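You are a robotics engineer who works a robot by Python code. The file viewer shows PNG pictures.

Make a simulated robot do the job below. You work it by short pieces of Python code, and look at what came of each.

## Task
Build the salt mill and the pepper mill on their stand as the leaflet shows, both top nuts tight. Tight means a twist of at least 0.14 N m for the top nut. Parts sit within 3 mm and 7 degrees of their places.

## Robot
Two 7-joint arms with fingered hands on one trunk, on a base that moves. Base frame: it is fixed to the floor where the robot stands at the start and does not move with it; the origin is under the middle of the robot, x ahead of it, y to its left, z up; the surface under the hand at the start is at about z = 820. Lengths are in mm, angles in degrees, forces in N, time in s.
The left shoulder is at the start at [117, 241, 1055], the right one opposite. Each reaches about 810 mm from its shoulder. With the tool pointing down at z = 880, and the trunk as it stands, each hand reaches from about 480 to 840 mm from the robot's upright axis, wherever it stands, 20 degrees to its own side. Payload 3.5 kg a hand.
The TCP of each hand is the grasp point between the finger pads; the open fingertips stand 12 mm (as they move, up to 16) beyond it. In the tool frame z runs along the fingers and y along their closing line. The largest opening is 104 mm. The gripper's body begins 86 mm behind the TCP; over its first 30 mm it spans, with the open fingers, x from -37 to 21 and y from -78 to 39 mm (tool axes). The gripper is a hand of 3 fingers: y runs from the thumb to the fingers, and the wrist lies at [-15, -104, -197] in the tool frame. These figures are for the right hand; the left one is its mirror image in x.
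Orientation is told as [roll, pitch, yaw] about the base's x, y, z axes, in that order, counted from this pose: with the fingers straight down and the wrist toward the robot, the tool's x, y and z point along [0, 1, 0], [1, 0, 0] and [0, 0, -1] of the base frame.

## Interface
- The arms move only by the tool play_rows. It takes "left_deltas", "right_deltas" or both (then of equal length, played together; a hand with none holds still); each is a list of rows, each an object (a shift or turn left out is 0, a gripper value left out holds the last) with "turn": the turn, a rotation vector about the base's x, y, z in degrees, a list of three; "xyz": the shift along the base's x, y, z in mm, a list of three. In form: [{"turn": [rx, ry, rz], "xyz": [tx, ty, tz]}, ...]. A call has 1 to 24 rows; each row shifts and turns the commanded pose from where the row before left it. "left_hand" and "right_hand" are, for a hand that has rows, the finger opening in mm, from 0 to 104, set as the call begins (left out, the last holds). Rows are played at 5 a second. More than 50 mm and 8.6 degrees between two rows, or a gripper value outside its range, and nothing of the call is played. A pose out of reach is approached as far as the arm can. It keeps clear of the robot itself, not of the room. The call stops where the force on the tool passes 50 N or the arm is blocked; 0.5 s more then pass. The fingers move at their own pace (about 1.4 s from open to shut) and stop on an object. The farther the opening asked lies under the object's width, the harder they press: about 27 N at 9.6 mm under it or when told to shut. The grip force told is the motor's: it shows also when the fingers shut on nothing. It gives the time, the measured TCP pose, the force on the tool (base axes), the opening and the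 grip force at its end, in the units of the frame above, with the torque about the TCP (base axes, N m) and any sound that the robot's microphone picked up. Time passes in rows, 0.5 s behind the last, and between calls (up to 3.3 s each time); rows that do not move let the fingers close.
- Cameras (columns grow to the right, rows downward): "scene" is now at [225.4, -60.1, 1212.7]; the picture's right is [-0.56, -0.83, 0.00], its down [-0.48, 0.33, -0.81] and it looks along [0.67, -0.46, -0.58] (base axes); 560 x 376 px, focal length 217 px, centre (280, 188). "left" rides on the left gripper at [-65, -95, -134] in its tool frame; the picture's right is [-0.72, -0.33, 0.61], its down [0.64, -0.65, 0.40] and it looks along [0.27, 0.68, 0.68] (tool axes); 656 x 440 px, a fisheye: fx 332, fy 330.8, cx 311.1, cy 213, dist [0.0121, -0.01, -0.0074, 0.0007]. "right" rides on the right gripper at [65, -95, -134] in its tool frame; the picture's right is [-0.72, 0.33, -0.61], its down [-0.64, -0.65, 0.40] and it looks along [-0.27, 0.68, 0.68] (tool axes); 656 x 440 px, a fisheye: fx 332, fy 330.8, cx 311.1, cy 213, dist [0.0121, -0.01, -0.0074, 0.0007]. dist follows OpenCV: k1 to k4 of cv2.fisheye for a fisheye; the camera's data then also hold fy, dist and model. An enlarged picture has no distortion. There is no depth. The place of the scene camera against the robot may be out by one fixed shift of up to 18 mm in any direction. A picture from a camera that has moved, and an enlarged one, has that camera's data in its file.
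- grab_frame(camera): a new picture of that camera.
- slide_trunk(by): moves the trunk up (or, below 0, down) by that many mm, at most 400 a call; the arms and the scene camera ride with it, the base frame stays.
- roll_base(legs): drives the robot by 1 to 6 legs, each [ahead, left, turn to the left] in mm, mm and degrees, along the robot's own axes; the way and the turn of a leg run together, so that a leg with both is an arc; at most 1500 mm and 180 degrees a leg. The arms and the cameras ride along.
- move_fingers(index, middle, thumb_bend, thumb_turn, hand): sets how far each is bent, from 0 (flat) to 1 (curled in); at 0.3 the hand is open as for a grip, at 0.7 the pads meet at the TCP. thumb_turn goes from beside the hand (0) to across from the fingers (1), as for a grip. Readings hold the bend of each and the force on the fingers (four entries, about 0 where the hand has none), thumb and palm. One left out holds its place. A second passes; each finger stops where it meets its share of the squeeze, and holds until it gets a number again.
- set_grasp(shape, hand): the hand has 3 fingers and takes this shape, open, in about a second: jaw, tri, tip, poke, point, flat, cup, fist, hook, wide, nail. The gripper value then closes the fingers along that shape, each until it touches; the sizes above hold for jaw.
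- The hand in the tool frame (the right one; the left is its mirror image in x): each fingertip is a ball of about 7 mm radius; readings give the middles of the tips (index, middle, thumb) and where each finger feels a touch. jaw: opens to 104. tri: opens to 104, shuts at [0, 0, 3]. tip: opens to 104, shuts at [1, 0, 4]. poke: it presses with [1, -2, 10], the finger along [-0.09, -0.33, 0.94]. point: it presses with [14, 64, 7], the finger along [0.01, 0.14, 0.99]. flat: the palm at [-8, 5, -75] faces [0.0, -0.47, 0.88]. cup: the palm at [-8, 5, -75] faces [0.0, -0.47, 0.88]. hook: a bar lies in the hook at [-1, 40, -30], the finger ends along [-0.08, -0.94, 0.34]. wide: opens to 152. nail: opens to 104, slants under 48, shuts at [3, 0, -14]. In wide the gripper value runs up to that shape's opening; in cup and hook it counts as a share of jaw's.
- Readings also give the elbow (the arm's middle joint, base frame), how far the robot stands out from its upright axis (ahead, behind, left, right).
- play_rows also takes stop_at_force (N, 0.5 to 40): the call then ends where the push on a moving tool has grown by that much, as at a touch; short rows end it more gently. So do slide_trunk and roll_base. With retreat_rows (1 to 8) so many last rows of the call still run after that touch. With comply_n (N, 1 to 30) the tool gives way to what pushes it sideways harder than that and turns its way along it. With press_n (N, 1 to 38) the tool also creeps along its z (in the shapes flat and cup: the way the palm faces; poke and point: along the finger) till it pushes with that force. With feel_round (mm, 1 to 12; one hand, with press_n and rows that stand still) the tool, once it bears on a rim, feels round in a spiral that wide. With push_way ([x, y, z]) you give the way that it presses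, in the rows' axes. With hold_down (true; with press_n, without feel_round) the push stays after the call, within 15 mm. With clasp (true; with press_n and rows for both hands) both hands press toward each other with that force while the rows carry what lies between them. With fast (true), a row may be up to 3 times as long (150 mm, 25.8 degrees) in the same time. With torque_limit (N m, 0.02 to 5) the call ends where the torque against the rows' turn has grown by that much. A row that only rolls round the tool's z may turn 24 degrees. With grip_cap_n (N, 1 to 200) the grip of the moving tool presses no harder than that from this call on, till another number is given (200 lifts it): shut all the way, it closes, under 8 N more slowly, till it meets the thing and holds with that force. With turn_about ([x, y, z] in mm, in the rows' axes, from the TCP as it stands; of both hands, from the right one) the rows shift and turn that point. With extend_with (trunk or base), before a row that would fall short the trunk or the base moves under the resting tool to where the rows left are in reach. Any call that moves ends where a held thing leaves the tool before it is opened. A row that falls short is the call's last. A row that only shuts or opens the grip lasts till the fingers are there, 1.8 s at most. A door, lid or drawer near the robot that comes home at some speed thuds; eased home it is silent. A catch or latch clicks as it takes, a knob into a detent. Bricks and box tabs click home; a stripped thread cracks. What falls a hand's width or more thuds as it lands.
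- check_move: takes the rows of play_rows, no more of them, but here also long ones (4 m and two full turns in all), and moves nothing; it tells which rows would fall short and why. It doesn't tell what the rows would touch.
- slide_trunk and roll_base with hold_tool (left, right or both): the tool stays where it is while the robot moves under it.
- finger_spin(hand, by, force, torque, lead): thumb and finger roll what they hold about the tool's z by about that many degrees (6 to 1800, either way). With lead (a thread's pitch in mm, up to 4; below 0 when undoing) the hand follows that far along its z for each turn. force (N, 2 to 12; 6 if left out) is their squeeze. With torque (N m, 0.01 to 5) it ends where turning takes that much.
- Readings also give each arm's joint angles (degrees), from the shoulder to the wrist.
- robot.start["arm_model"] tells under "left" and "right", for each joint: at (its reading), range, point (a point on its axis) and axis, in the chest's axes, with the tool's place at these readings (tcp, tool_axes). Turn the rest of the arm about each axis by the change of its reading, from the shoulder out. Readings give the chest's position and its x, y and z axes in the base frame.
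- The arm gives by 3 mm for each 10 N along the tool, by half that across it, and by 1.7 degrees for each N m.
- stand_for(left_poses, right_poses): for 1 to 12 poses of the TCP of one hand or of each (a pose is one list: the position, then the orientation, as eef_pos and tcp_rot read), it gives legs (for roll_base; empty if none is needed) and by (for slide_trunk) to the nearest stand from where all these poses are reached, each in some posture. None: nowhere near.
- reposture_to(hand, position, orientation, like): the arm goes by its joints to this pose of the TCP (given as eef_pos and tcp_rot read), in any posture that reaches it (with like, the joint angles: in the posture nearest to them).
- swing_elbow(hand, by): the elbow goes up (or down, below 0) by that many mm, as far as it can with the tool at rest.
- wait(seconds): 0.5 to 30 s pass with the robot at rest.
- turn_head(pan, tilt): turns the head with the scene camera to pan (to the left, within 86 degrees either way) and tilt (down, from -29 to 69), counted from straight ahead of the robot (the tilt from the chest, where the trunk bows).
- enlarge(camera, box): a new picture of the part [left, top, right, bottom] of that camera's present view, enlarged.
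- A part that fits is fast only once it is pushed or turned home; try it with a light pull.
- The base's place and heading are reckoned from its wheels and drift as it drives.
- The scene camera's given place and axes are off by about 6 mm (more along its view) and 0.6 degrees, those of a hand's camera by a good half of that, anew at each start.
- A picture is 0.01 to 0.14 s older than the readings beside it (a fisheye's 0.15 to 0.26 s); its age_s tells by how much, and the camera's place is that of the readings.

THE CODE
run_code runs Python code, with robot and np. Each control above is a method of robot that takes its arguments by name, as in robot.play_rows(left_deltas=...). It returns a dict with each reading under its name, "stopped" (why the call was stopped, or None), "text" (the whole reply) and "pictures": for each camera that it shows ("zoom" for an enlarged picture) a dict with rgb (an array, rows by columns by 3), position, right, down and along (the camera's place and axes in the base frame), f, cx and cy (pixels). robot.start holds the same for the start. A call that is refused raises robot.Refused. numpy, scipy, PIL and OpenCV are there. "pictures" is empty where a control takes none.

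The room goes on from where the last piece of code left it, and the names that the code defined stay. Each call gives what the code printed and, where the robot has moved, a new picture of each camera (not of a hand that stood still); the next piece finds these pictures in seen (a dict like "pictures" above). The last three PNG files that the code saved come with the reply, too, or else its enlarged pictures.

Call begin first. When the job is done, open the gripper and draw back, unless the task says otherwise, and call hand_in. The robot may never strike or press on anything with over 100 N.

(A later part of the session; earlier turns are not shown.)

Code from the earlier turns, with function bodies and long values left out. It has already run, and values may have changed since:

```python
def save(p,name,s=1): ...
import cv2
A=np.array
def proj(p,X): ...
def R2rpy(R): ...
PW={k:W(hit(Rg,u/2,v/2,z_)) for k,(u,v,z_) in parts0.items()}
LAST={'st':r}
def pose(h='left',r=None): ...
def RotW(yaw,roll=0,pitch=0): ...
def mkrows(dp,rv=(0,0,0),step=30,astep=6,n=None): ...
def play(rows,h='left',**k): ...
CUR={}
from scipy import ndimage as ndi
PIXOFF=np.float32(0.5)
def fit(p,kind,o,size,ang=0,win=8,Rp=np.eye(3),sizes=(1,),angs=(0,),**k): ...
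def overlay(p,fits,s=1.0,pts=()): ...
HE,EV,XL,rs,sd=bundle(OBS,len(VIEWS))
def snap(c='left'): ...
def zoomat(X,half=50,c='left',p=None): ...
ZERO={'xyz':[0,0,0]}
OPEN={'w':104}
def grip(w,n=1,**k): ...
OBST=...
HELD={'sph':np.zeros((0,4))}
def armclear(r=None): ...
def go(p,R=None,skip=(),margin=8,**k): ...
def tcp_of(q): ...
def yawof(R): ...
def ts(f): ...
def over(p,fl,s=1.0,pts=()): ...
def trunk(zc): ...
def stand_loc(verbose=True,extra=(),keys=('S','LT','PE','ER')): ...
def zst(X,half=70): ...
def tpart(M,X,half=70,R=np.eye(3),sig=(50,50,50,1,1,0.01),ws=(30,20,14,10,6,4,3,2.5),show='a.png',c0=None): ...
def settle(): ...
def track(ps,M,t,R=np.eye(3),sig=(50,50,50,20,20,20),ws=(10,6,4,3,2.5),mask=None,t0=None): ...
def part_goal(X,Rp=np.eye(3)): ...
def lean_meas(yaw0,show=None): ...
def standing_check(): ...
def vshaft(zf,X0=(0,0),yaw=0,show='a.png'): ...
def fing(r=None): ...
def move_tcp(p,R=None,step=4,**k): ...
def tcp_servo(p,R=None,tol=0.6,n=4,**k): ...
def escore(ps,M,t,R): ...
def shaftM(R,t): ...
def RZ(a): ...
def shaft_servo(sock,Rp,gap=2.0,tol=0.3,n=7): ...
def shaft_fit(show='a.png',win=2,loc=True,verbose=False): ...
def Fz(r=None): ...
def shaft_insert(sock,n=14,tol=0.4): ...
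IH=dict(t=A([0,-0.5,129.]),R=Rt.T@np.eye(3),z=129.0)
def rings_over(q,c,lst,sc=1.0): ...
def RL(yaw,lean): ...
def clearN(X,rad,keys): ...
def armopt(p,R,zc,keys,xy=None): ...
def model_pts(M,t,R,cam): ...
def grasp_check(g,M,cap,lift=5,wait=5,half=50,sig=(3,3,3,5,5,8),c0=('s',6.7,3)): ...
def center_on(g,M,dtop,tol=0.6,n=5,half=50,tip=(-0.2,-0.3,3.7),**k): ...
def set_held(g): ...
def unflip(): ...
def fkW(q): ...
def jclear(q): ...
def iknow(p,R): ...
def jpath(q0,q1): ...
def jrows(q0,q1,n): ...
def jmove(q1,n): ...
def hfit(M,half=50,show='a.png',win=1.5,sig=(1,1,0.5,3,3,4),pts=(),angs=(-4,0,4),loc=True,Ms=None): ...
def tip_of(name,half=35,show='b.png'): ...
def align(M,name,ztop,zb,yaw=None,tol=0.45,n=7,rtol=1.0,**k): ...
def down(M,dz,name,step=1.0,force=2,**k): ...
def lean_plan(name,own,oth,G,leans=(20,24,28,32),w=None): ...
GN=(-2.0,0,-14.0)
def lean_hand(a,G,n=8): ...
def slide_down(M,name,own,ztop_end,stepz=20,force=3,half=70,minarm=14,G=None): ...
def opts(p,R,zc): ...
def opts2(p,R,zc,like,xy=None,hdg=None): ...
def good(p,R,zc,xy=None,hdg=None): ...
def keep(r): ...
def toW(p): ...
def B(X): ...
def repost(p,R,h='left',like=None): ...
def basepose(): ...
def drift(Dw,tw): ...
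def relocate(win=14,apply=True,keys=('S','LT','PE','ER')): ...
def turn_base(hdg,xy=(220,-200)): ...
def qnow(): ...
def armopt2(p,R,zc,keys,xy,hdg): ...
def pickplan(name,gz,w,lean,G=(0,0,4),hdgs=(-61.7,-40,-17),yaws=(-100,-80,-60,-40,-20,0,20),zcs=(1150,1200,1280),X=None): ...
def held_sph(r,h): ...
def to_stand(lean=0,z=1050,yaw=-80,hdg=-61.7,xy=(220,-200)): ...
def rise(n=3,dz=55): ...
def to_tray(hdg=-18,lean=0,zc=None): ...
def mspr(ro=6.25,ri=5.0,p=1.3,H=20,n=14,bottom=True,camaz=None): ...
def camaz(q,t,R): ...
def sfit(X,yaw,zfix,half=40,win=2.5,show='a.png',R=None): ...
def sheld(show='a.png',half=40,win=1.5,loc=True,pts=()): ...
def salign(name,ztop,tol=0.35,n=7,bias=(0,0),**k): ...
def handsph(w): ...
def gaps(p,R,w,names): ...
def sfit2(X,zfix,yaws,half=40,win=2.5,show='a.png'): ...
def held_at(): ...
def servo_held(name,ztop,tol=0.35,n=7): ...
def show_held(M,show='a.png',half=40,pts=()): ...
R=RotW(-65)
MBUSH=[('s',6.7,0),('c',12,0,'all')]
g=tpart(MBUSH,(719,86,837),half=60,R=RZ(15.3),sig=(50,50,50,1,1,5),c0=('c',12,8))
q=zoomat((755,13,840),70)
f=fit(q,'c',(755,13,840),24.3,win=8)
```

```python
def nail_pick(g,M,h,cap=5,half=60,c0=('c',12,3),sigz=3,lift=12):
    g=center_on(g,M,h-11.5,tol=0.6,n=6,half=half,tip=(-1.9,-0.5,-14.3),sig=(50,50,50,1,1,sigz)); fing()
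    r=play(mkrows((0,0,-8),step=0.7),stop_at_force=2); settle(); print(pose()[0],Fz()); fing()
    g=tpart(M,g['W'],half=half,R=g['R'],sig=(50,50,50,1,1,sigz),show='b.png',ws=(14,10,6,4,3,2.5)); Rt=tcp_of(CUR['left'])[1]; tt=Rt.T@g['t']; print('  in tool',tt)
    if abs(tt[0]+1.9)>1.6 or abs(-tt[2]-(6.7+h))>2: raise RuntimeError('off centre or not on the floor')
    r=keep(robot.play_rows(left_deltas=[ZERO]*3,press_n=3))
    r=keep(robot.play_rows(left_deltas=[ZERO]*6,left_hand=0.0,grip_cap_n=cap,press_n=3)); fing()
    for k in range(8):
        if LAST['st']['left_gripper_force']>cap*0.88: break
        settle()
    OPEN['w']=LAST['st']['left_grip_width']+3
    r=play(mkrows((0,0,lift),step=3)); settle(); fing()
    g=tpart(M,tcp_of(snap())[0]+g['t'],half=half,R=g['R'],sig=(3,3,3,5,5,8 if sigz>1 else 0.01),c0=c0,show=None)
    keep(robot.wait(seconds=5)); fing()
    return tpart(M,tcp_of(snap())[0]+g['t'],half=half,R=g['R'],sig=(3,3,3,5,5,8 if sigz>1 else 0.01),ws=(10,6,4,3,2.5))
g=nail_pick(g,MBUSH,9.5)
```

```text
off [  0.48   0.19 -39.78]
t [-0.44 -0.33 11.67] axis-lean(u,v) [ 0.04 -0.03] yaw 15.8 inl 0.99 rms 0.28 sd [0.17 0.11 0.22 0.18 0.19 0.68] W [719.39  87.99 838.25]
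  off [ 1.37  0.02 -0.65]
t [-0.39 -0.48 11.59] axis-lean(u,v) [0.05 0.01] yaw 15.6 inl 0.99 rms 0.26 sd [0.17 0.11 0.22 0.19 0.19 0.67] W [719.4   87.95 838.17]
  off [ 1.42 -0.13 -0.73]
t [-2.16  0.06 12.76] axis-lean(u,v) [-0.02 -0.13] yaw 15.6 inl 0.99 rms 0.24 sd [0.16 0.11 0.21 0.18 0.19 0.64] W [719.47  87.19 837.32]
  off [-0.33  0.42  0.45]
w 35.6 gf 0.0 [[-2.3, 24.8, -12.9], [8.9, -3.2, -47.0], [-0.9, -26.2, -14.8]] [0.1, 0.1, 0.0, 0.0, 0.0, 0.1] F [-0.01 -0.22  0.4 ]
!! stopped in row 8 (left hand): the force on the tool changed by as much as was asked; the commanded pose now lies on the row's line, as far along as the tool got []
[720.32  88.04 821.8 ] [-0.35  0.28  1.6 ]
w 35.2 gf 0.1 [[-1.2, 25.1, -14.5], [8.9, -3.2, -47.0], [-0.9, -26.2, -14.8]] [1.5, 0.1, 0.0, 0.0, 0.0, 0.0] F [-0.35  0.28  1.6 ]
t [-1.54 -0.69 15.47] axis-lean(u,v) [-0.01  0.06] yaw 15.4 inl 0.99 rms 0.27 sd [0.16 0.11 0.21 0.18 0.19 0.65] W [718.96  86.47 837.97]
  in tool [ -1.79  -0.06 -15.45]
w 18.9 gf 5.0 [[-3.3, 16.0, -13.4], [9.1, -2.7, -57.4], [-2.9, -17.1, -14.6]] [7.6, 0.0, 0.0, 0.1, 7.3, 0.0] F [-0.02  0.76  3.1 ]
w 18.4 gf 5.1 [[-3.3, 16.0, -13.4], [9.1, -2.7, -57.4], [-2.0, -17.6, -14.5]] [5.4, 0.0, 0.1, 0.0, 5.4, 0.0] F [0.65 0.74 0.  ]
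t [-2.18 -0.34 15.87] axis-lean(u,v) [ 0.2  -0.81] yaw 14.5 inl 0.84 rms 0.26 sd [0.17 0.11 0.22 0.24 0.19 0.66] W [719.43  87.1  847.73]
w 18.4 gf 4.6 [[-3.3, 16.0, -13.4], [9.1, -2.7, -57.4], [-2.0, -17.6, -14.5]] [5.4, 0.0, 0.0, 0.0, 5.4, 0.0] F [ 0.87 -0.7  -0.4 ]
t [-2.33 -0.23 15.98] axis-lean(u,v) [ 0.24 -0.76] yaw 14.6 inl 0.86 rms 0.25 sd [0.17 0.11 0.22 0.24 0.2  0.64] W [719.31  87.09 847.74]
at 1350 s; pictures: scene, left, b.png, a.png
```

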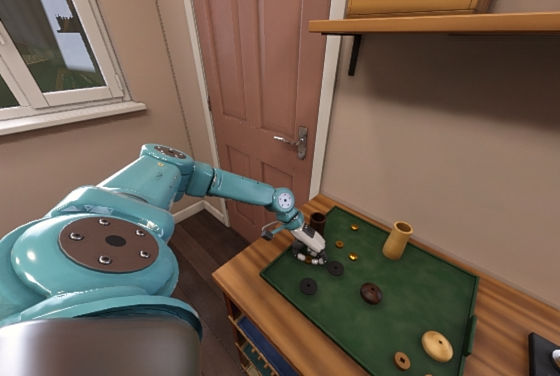

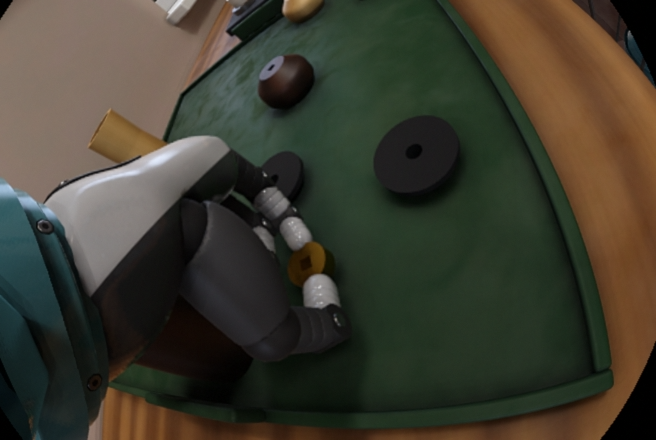

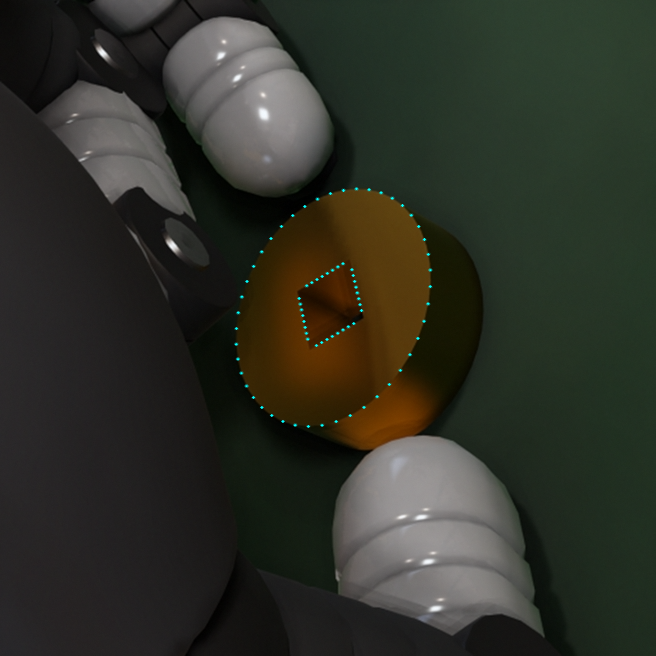

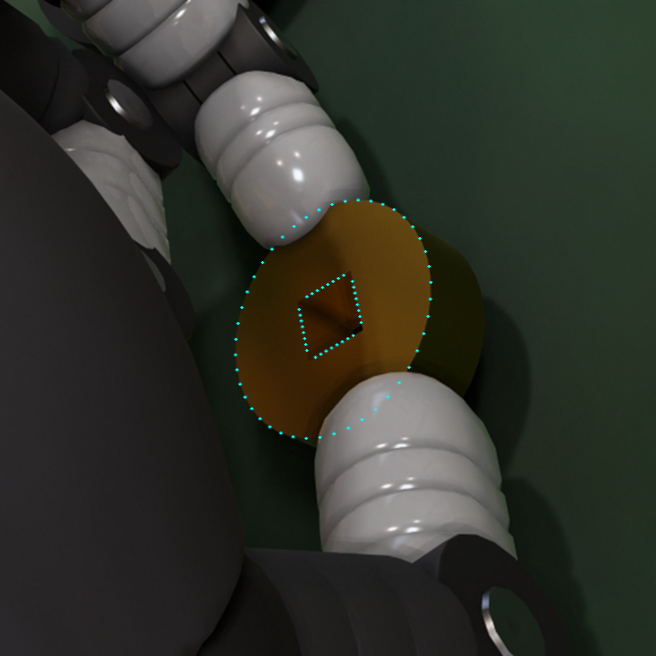

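```python
keep(robot.wait(seconds=10)); g2=tpart(MBUSH,tcp_of(snap())[0]+g['t'],half=60,R=g['R'],sig=(3,3,3,5,5,8),ws=(10,6,4,3,2.5))
assert np.linalg.norm(g2['t']-g['t'])<0.7
g=g2; set_held(g); OBST.pop('bush1'); held_sph(12,9.5)
r=go(pose()[0]+A([-8,0,40]),step=8,margin=0); r=go(pose()[0]+A([-10,0,100]),step=10,margin=0)
to_stand(0)
r=go((865,-400,1045),RL(-80,0),step=18); r=trunk(1150); settle(); stand_loc(); print(qnow(),armclear())
MTOP=[('s',6.0,0),('bar',6.0,-1,-45)]
def bar_pose(nm,show='b.png',half=35,z=1000.0):
    X=A([*XL[nm][:2],z]); q=zst(X,half); gr=np.arange(-1.5,1.6,0.25)
    _,a,b,y=max((escore([q],MTOP,X+A([a,b,0]),RZ(y)),a,b,y) for a in gr for b in gr for y in range(-12,13,4))
    gb=track(q,MTOP,X+A([a,b,0]),RZ(y),sig=(1,1,0.3,0.2,0.2,5),ws=(4,3,2.5)); print(nm,ts(gb))
    if show: save(over(q,[gb]),show)
    return gb
bar_pose('salt','b.png'); bar_pose('pep','c.png')
g=hfit(MBUSH,half=60,loc=False); print(ts(g),IH['t'])
```

```text
t [-2.28 -0.39 15.82] axis-lean(u,v) [ 0.37 -0.79] yaw 14.1 inl 0.84 rms 0.26 sd [0.18 0.12 0.22 0.25 0.2  0.64] W [719.36  86.94 847.57]
q [ 72.1 113.2 -74.2 111.5 112.1 -46.8 -26.6]
base (array([ 222.38, -203.55,    0.  ]), np.float64(-62.92616577051791)) None
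relocate ['S', 'LT', 'PE', 'ER'] seen-true [0.71 0.98 0.  ] fix [-0.18  0.06 -0.1 ]
loc ['S', 'LT', 'PE', 'ER'] dx [-0.14  0.34 -0.64  0.03 -0.02  0.  ] maxres 0.09 TCP [ 836.93 -270.63 1047.72] [  0.1    0.1  -81.07]
w 18.4 gf 5.2 [[-3.3, 16.0, -13.4], [9.5, -2.2, -57.0], [-2.0, -17.6, -14.5]] [5.3, 0.0, 0.0, 0.0, 5.3, 0.1] F [ 0.48 -0.33 -0.5 ]
loc ['S', 'LT', 'PE', 'ER'] dx [-0.1   0.65  0.97 -0.03  0.03  0.09] maxres 0.29 TCP [ 865.79 -399.63 1045.55] [ -0.01   0.29 -80.1 ]
[ 83.4  90.  -55.3  99.1  97.9 -71.3  -7.9] (np.float64(116.93769252062793), 'shelf')
salt t [ 878.81 -457.07  999.96] axis-lean(u,v) [ 0.   -0.03] yaw 9.8 inl 0.67 rms 0.24 sd [0.15 0.22 0.28 0.17 0.11 0.5 ]
pep t [ 880.12 -576.91  999.95] axis-lean(u,v) [0.01 0.01] yaw 5.5 inl 0.82 rms 0.33 sd [0.14 0.39 0.27 0.18 0.09 0.47]
t [ 863.65 -399.21 1061.23] axis-lean(u,v) [ 0.32 -1.36] yaw -0.2 inl 0.75 rms 0.34 sd [0.13 0.14 0.21 0.25 0.2  0.78] [ -2.04  -0.86 -15.68]
at 1377 s; pictures: scene, right, left, b.png, c.png, a.png
```

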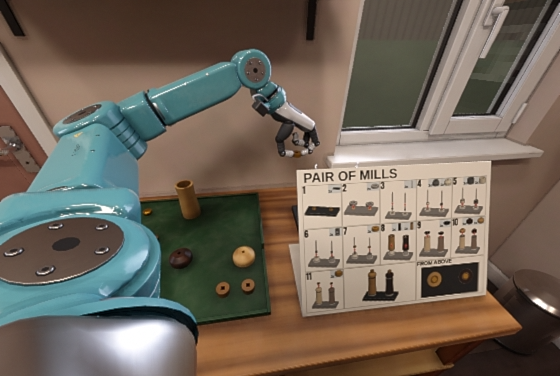

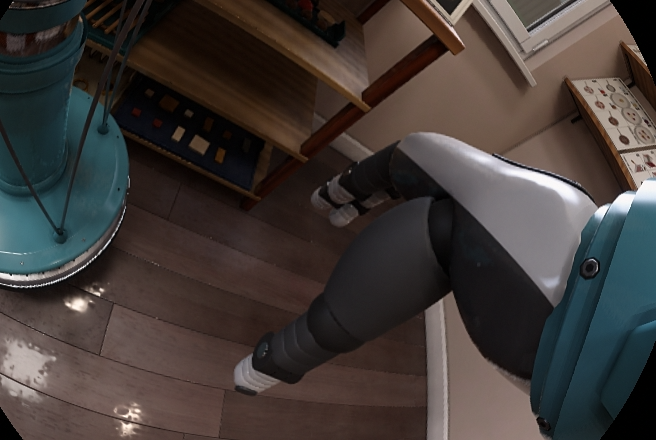

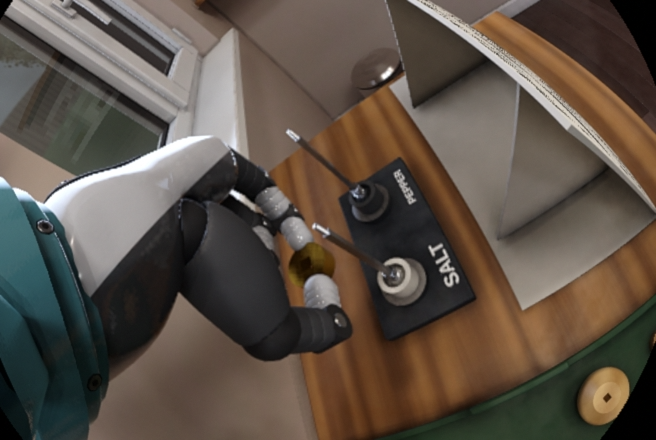

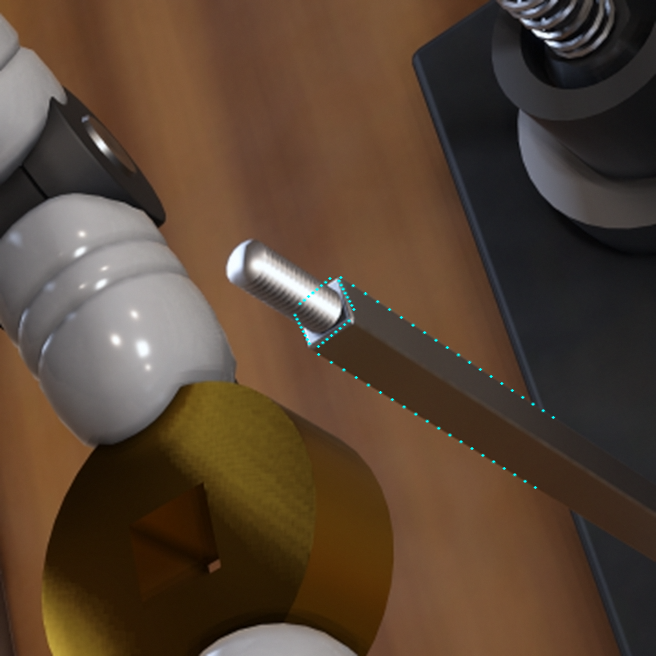

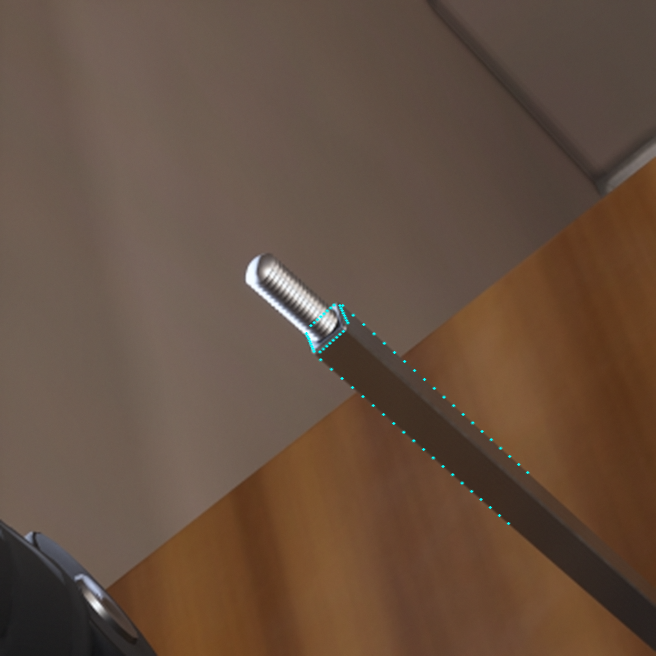

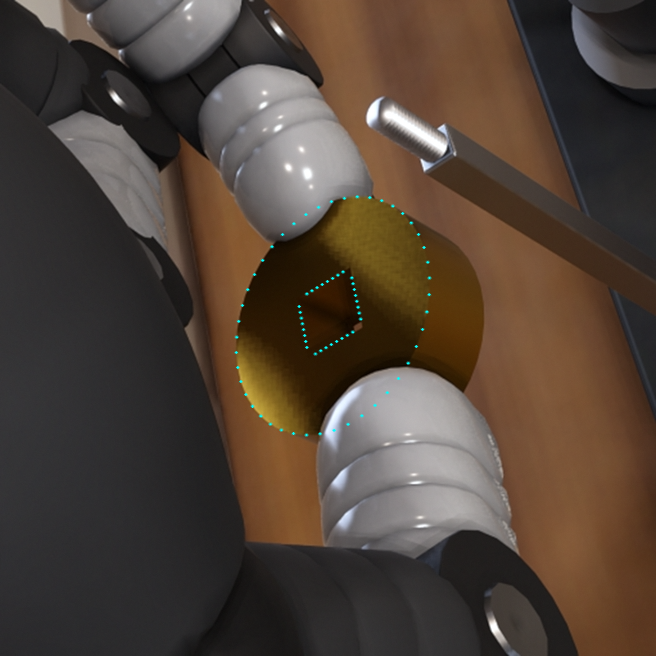

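```python
r=go((868,-525,1040),RL(-77,0),step=12); settle(); stand_loc(); gb=bar_pose('pep','b.png'); YP=yawof(gb['R'])
g=hfit(MBUSH,half=60,loc=False); Rt=RZ(YP-yawof(g['R']))@CUR['Rt']; print(R2rpy(Rt))
tgt=A([*XL['pep'][:2],1040])-Rt@IH['t']
r=go(tgt+A([0,0,10]),Rt,step=8,skip=('shP',)); print(qnow(),armclear())
g=align(MBUSH,'pep',1028.5,9.5,yaw=YP,half=60); print(armclear())
```

```text
loc ['S', 'LT', 'PE', 'ER'] dx [-0.44  0.14  0.12  0.04 -0.    0.05] maxres 0.13 TCP [ 867.94 -526.01 1039.27] [  0.07  -0.4  -76.88]
pep t [ 880.58 -576.88  999.97] axis-lean(u,v) [0.1  0.07] yaw 12.4 inl 0.74 rms 0.26 sd [0.16 0.21 0.28 0.16 0.12 0.49]
[  0.07  -0.4  -67.41]
[ 90.7  55.9 -57.2  74.2  71.4 -75.7   9.1] (np.float64(62.77450934676664), 'leaf')
  bottom err [ 0.77  1.62 22.74] rot [-0.77 -0.45  0.46] inl 0.76 F [ 0.17 -0.36  0.1 ]
  bottom err [ 0.06 -1.37 -0.58] rot [ 0.11 -0.58 -3.62] inl 0.80 F [0.52 0.79 0.  ]
  bottom err [ 0.89 -0.01 -0.07] rot [0.07 0.3  1.16] inl 0.76 F [ 0.76  0.02 -0.3 ]
  bottom err [ 0.16  0.24 -0.32] rot [-0.64  0.44  4.49] inl 0.77 F [ 0.08 -0.41  0.5 ]
  bottom err [-0.58  0.58 -0.21] rot [-0.09 -0.2   0.32] inl 0.77 F [ 0.03 -0.31 -1.  ]
  bottom err [ 0.36  0.47 -0.38] rot [-0.22 -0.11 -0.25] inl 0.81 F [ 0.15  0.4  -0.6 ]
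  bottom err [-1.08 -0.78  0.77] rot [-0.07 -1.01 -2.35] inl 0.82 F [0.73 0.56 0.  ]
(np.float64(52.94740109032484), 'leaf')
at 1393 s; pictures: scene, left, b.png, a.png
```

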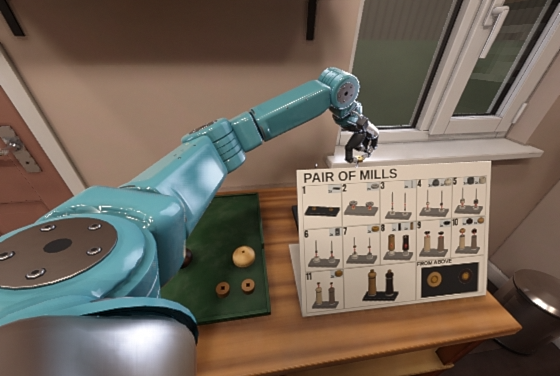

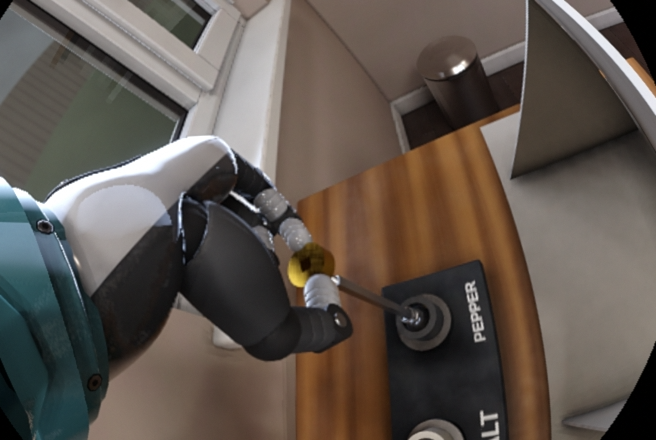

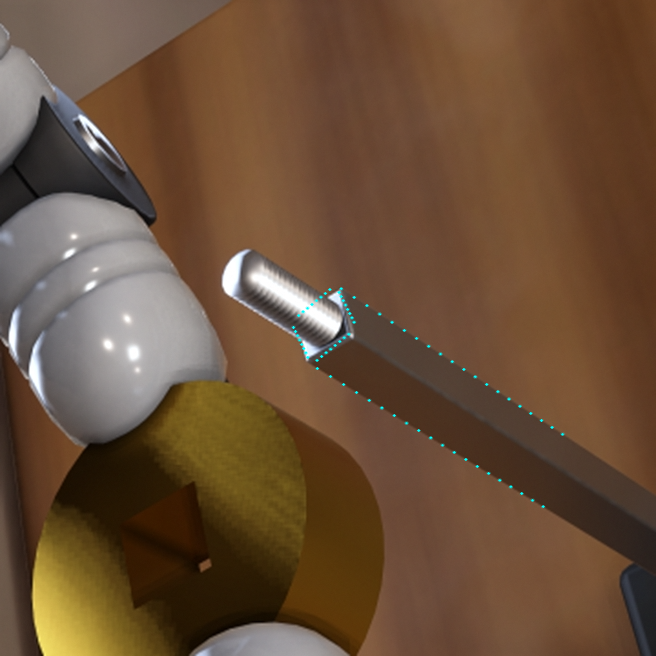

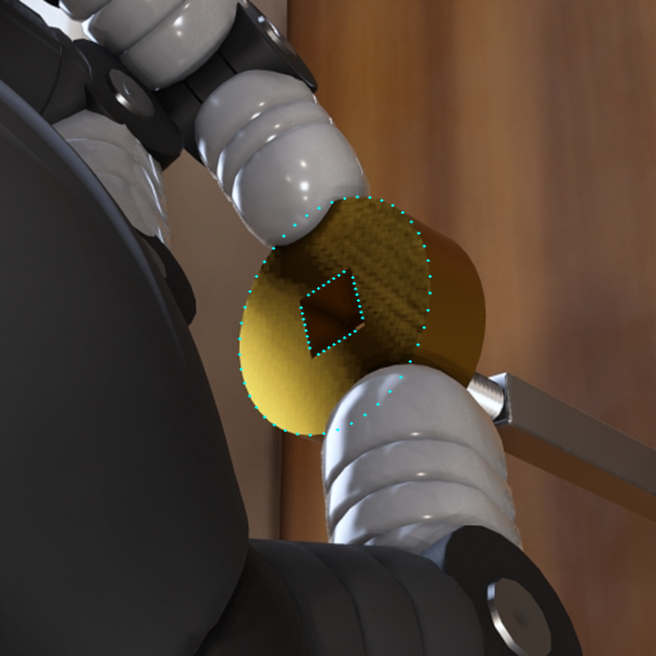

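```python
def bar_yaw(nm,z0=955,z1=990,half=55,show=None):
    X=A([*XL[nm][:2],(z0+z1)/2]); q=zst(X,half); c=A(q['position'])-X; az=np.degrees(np.arctan2(c[1],c[0])); n=A([-c[1],c[0],0]); n/=np.linalg.norm(n)
    s=np.arange(-7,7,0.05); zs=np.arange(z0,z1,0.5); P=A([[A([X[0],X[1],z])+n*x for x in s] for z in zs]); uv=proj(q,P.reshape(-1,3)).astype(np.float32)-PIXOFF
    I=cv2.remap(q['rgb'],uv[:,0].reshape(len(zs),-1),uv[:,1].reshape(len(zs),-1),cv2.INTER_CUBIC).astype(float); pr=np.median(I,0)
    d=np.linalg.norm(ndi.gaussian_filter1d(pr,2,axis=0,order=1),axis=1); pk=[i for i in range(1,len(s)-1) if d[i]>d[i-1] and d[i]>=d[i+1] and d[i]>0.12*d.max()]
    print(nm,'az %.1f'%az,[(round(s[i],2),round(d[i],2)) for i in pk])
    if show: save(cv2.resize(np.clip(I*1.8,0,255).astype(np.uint8),(1120,280)),show)
    return az,s,d,pk
stand_loc(False); az,s,d,pk=bar_yaw('pep',show='b.png')
```

```text
pep az 146.1 [(np.float64(-3.85), np.float64(3.72)), (np.float64(-0.85), np.float64(2.2)), (np.float64(3.9), np.float64(3.53)), (np.float64(4.15), np.float64(1.67))]
at 1393 s; pictures: b.png
```

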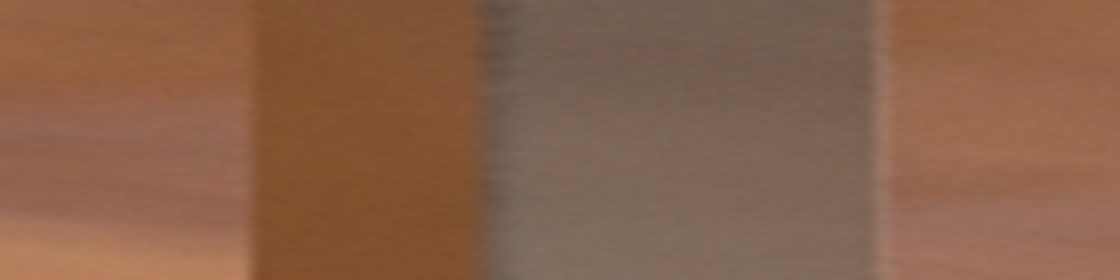

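```python
def hyaw(M,half=55,show=None):
    """yaw of the held part's square hole by a scan"""
    stand_loc(False); pt,Rt=CUR['pt'],CUR['Rt']; t=pt+Rt@IH['t'];R=Rt@IH['R']; q=zst(t,half); gr=np.arange(-0.5,0.51,0.1)
    sc=[max(escore([q],[('s',6.7,0)],t+A([a,b,0]),RZ(c)@R) for a in gr for b in gr) for c in range(-8,9)]
    print('yaw scan',yawof(R),np.round(sc,3)); return yawof(R)+np.argmax(sc)-8
yh=hyaw(MBUSH); print(yh,R2rpy(CUR['Rt']), yh-R2rpy(CUR['Rt'])[2])
Rt=CUR['Rt']; IH['R']=Rt.T@RZ(yh-yawof(Rt@IH['R']))@Rt@IH['R']
kb=dict(half=55,angs=(0,),sig=(1,1,0.3,1,1,0.3),win=1.0)
g=align(MBUSH,'pep',1028.5,9.5,yaw=1,n=8,rtol=1.3,**kb); print(R2rpy(CUR['Rt']),IH['t'])
```

```text
yaw scan 14.727872967507153 [6.88 7.49 7.86 8.14 8.23 8.52 8.54 8.53 8.57 8.49 8.45 8.4  8.27 8.18 7.94 7.56 7.07]
14.727872967507153 [ -0.11  -0.62 -66.63] 81.35590622225469
  bottom err [-1.15 -0.71  0.79] rot [ -0.14  -1.07 -13.7 ] inl 0.77 F [-0.11 -0.49 -1.1 ]
  bottom err [0.63 1.36 0.13] rot [0.01 0.62 0.09] inl 0.81 F [-0.21  0.45 -0.3 ]
  bottom err [ 0.27 -0.54 -0.21] rot [-0.06  0.64  0.13] inl 0.80 F [-0.5  -0.12  0.1 ]
  bottom err [ 0.28 -0.28 -0.14] rot [-0.14  0.72  0.16] inl 0.77 F [-0.19 -0.31  0.1 ]
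[  1.13  -1.07 -80.32] [ -1.61  -1.19 -15.53]
at 1398 s; pictures: scene, left, a.png
```

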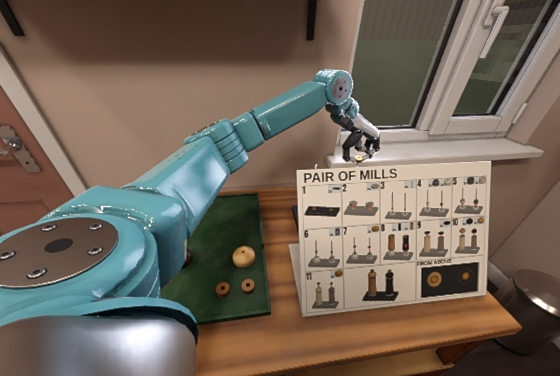

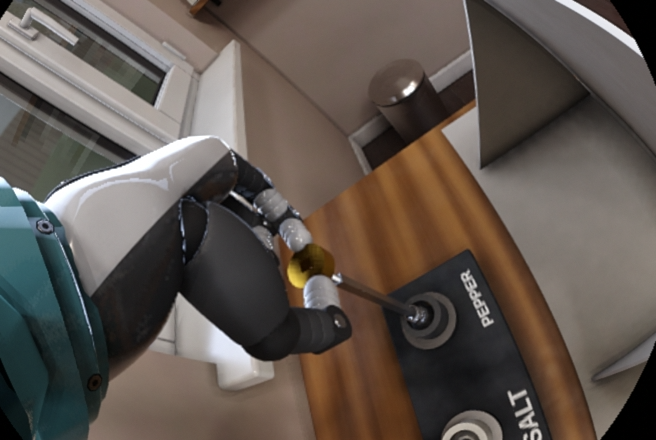

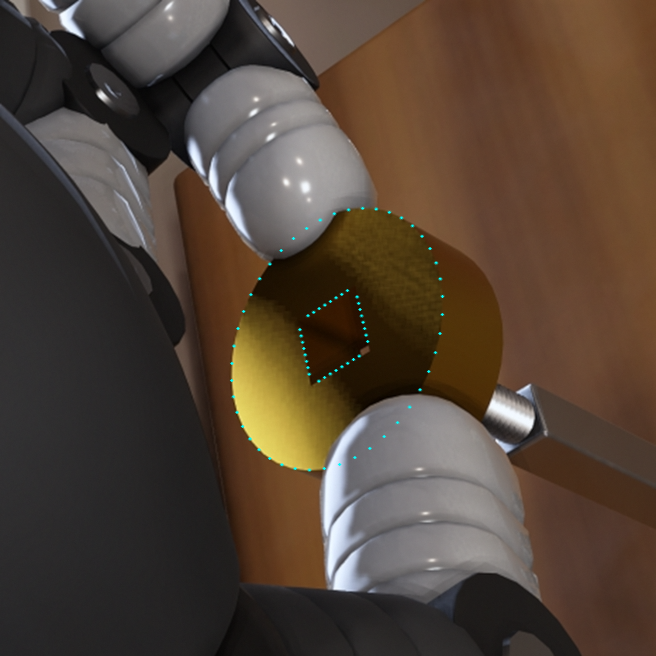

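```python
g=down(MBUSH,15,'pep',**kb)
if not LAST['st']['stopped'] and abs(Fz()[2])<1.6:
    g=align(MBUSH,'pep',g['t'][2],9.5,yaw=1,n=5,rtol=1.5,tol=0.35,**kb)
    g=down(MBUSH,12,'pep',**kb,show='b.png')
    if g['t'][2]<1004 and abs(Fz()[2])<1.6: g=down(MBUSH,8,'pep',**kb,show='c.png')
```

```text
top [  -0.18    0.24 1012.33] lean [-0.56  0.06] yaw 0.8 inl 0.71 F [-1.36  0.81 -0.6 ] in hand [ -1.56  -1.13 -15.49]
  bottom err [-0.08  0.23  0.13] rot [0.02 0.6  0.32] inl 0.68 F [ 0.26 -0.32  0.9 ]
  top [   0.06   -0.27 1001.93] lean [-0.64 -0.23] yaw 0.6 inl 0.61 F [-0.55 -0.47  0.3 ] in hand [ -1.62  -1.18 -15.53]
  top [  0.59  -0.49 993.73] lean [-0.48 -0.26] yaw 0.6 inl 0.58 F [-0.24  0.77 -1.1 ] in hand [ -1.57  -1.13 -15.47]
at 1409 s; pictures: scene, left, a.png, b.png, c.png
```

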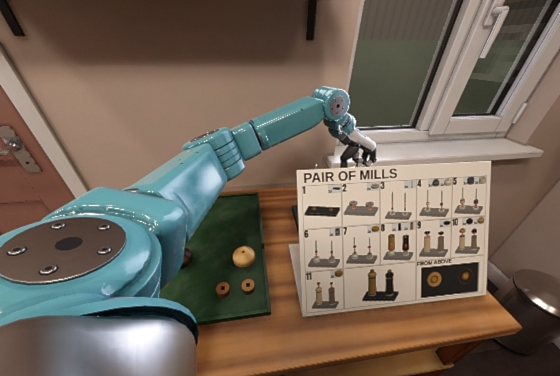

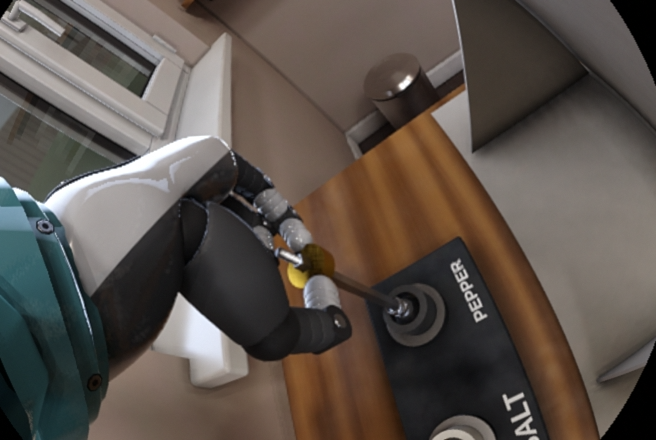

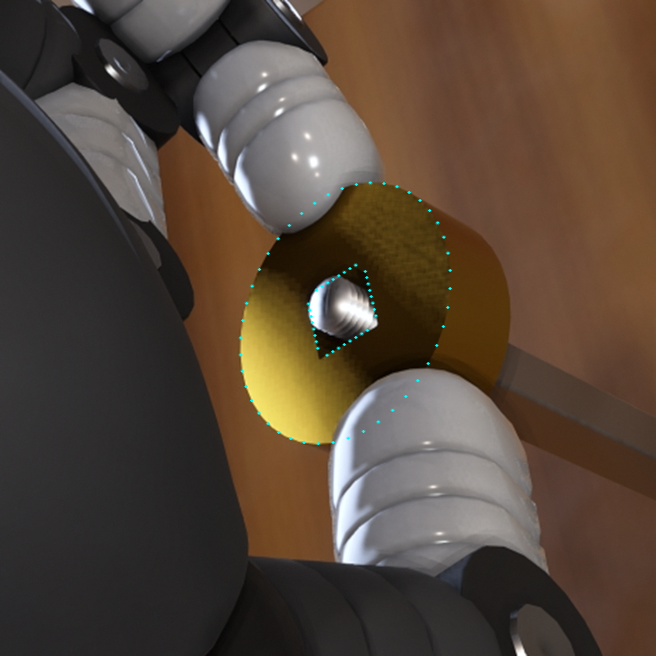

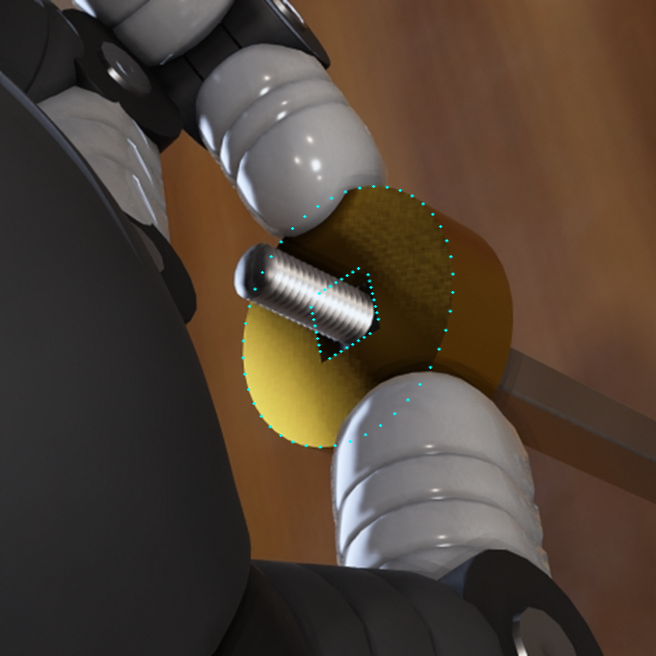

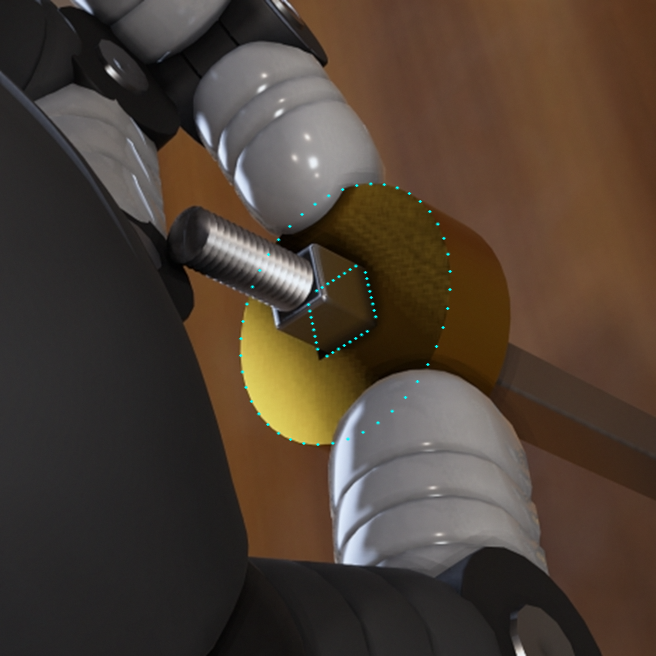

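```python
r=lean_hand(27,GN,n=9); r=lean_hand(-3,GN,n=2); fing(); print(R2rpy(CUR['Rt']),CUR['pt']+CUR['Rt']@IH['t'],qnow(),armclear())
save(zst(CUR['pt']+CUR['Rt']@IH['t'],60),'b.png')
slide_down(MBUSH,'pep','shP',910,stepz=17,force=2.5,minarm=12); print(qnow())
```

```text
w 17.9 gf 5.2 [[-2.7, 16.4, -13.9], [9.5, -2.2, -57.0], [-1.4, -19.5, -15.5]] [5.4, 0.1, 0.1, 0.1, 5.3, 0.0] F [-0.46 -0.43  1.1 ]
[-23.22  -0.99 -80.31] [ 879.86 -576.39  993.17] [ 83.   48.8 -46.7  46.1  96.1 -77.  -20.6] (np.float64(43.69324561282393), 'leaf')
  part [ -0.32   0.25 976.42] F [ 0.   0.  -0.1] w 18.0 arm 46 leaf hand 43 shS elb [ 764.45 -253.14 1098.9 ]
  part [ -0.29  -0.05 959.59] F [ 0.04 -0.09 -0.7 ] w 18.0 arm 45 leaf hand 33 shS elb [ 762.27 -249.85 1091.2 ]
  part [ -0.03   0.01 942.15] F [ 0.4  -0.15 -0.2 ] w 18.0 arm 44 leaf hand 27 shS elb [ 760.89 -252.58 1085.7 ]
  part [ -0.12  -0.16 926.09] F [-0.73 -0.33  0.  ] w 18.0 arm 33 shS hand 13 spP elb [ 756.4  -250.24 1078.3 ]
  part [  0.06  -0.27 910.49] F [-0.1  -0.27 -1.  ] w 18.0 arm 22 shS hand -3 spP elb [ 754.58 -253.71 1071.1 ]
[ 75.7  47.7 -49.2  43.  100.8 -69.1 -27.7]
at 1425 s; pictures: scene, left, b.png, a.png
```

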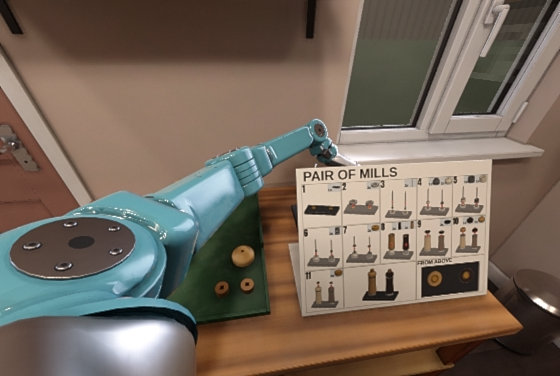

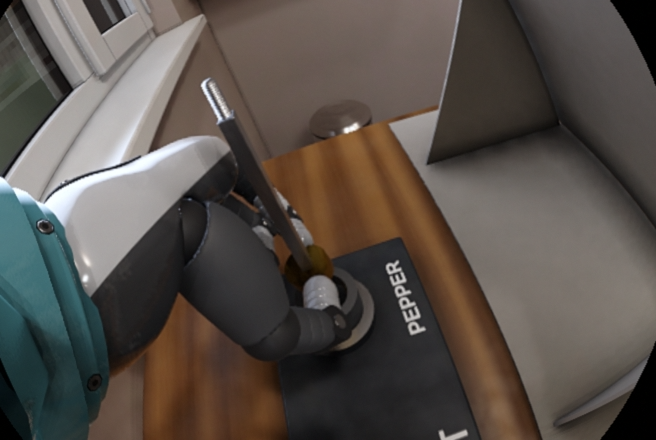

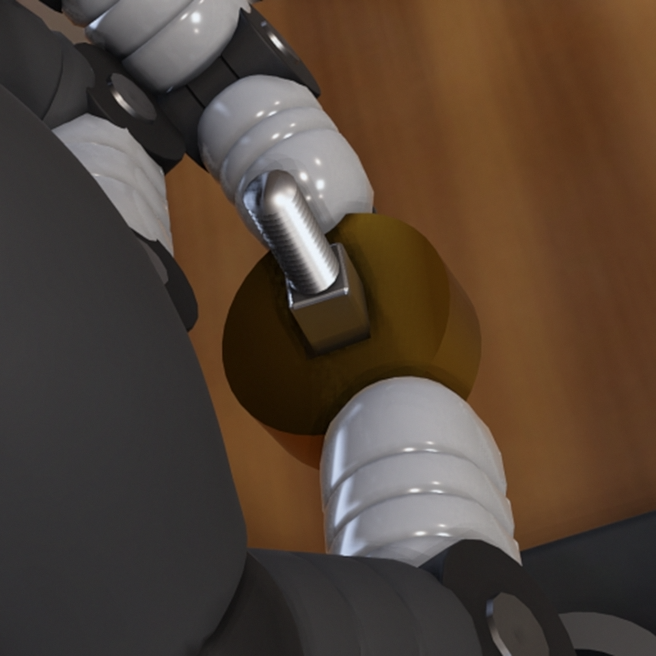

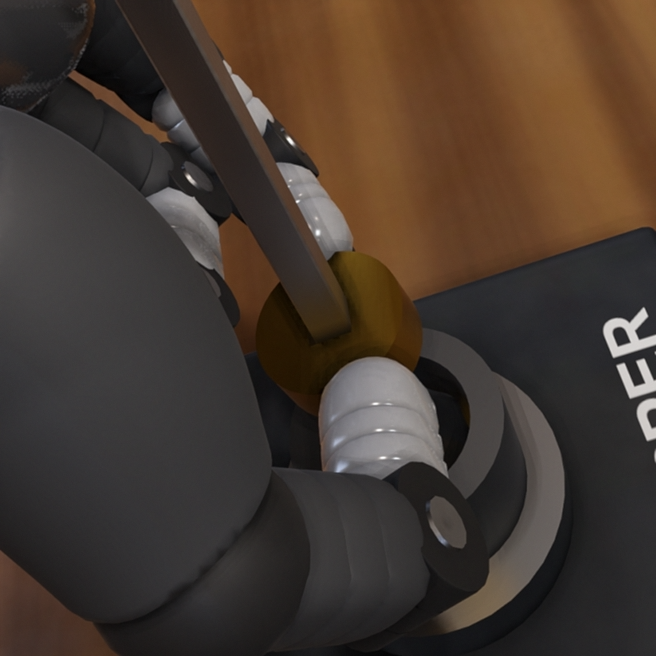

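```python
r=play(mkrows((0,0,-2),step=1),stop_at_force=2)
r=grip(35,4); settle(); HELD['sph']=np.zeros((0,4))
rise(3,53)
r=go((868,-480,1050),RL(-80,8),step=15); settle(); stand_loc()
def bush_check(nm):
    X=A([*XL[nm][:2],905.5]); q=zst(X,55); M=[('c',12,0,'all'),('c',12,-9.5,'near')]
    _,dz=max((escore([q],M,X+A([0,0,dz]),np.eye(3)),dz) for dz in np.arange(-6,12,0.25))
    gg=track(q,M,X+A([0,0,dz]),np.eye(3),sig=(0.4,0.4,2,2,2,0.01),ws=(6,4,2.5)); print(nm,ts(gg)); return over(q,[gg])
save(bush_check('pep'),'a.png')
```

```text
[ 875.02 -578.6   947.2 ] [-1.04 -1.58 -0.1 ] (np.float64(44.50295573130444), 'leaf') [ 80.3  49.6 -48.8  46.8  98.8 -73.5 -22.2]
[ 875.88 -578.32  999.4 ] [-1.05 -0.59 -0.4 ] (np.float64(47.041037140971184), 'leaf') [ 86.8  49.1 -48.5  46.   96.5 -78.9 -19. ]
[ 875.44 -578.08 1051.7 ] [-0.11 -0.49 -0.4 ] (np.float64(57.73608964556141), 'leaf') [ 94.7  47.9 -50.9  42.8  95.9 -83.6 -17.3]
loc ['S', 'LT', 'PE', 'ER'] dx [-0.2  -0.94 -0.54  0.05 -0.01 -0.03] maxres 0.09 TCP [ 868.75 -479.93 1050.43] [ -7.66   0.15 -79.73]
pep t [ 879.42 -576.93  904.32] axis-lean(u,v) [-0.28 -0.07] yaw -0.0 inl 0.73 rms 0.27 sd [0.11 0.28 0.45 0.35 0.4  0.01]
at 1438 s; pictures: scene, left, a.png
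```

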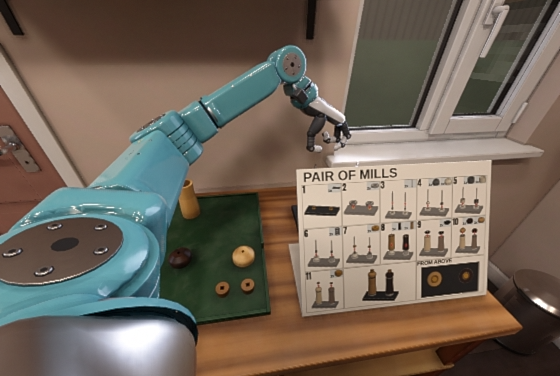

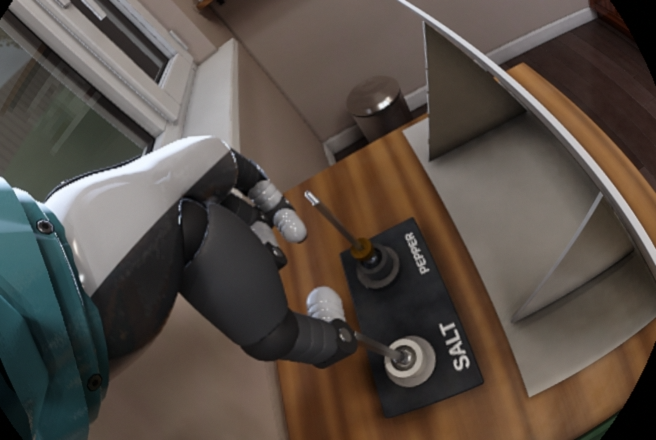

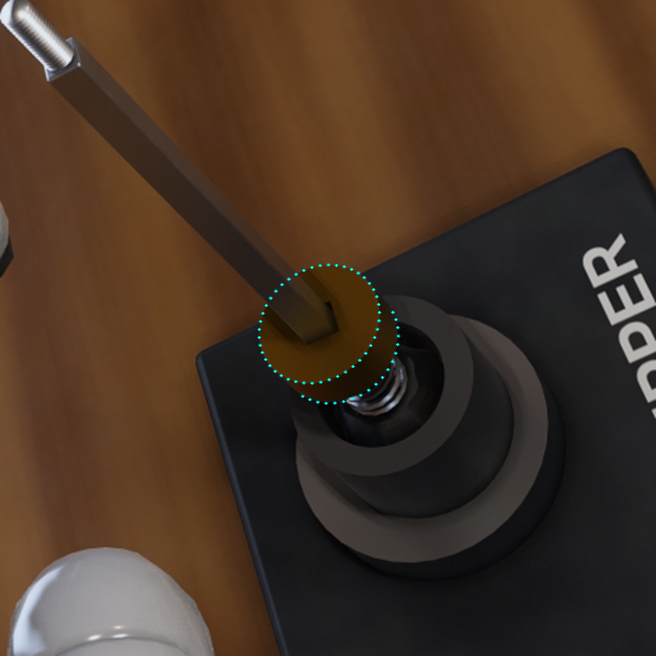

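```python
OBST['spP']=(879.8,-576.4,12,905)
to_tray(-17,0,1250)
r=go((850,60,1030),RotW(10),step=15); r=go((850,50,1000),RotW(40),step=15); settle(); print(qnow())
p=snap(); qa=zoomat((799,119,942),70)
if qa is not None: save(qa,'c.png')
r=go((848,52,868),RotW(40),step=10); settle(); print(qnow())
g=tpart(MBUSH,(846,53,837),half=60,R=RZ(-8.1),sig=(50,50,50,1,1,5),c0=('c',12,8))
q=zoomat((830,-4,840),55); save(over(q,[],pts=[(830,-6,843)]),'b.png')
```

```text
base (array([ 220.04, -199.75,    0.  ]), np.float64(-16.423727048481304)) None
q [ 71.9 103.7 -72.4 108.8  98.8 -46.6  -9. ]
[ 71.8  58.9 -68.7  98.4  41.  -94.   91. ]
[ 59.7  53.7 -73.8  87.5  32.2 -78.8  97.9]
t [ -4.86   1.78 -29.18] axis-lean(u,v) [ 0.25 -0.04] yaw -7.8 inl 0.82 rms 0.18 sd [0.08 0.29 0.43 0.32 0.35 0.67] W [843.42  53.73 837.55]
at 1454 s; pictures: scene, right, left, c.png, a.png, b.png
```

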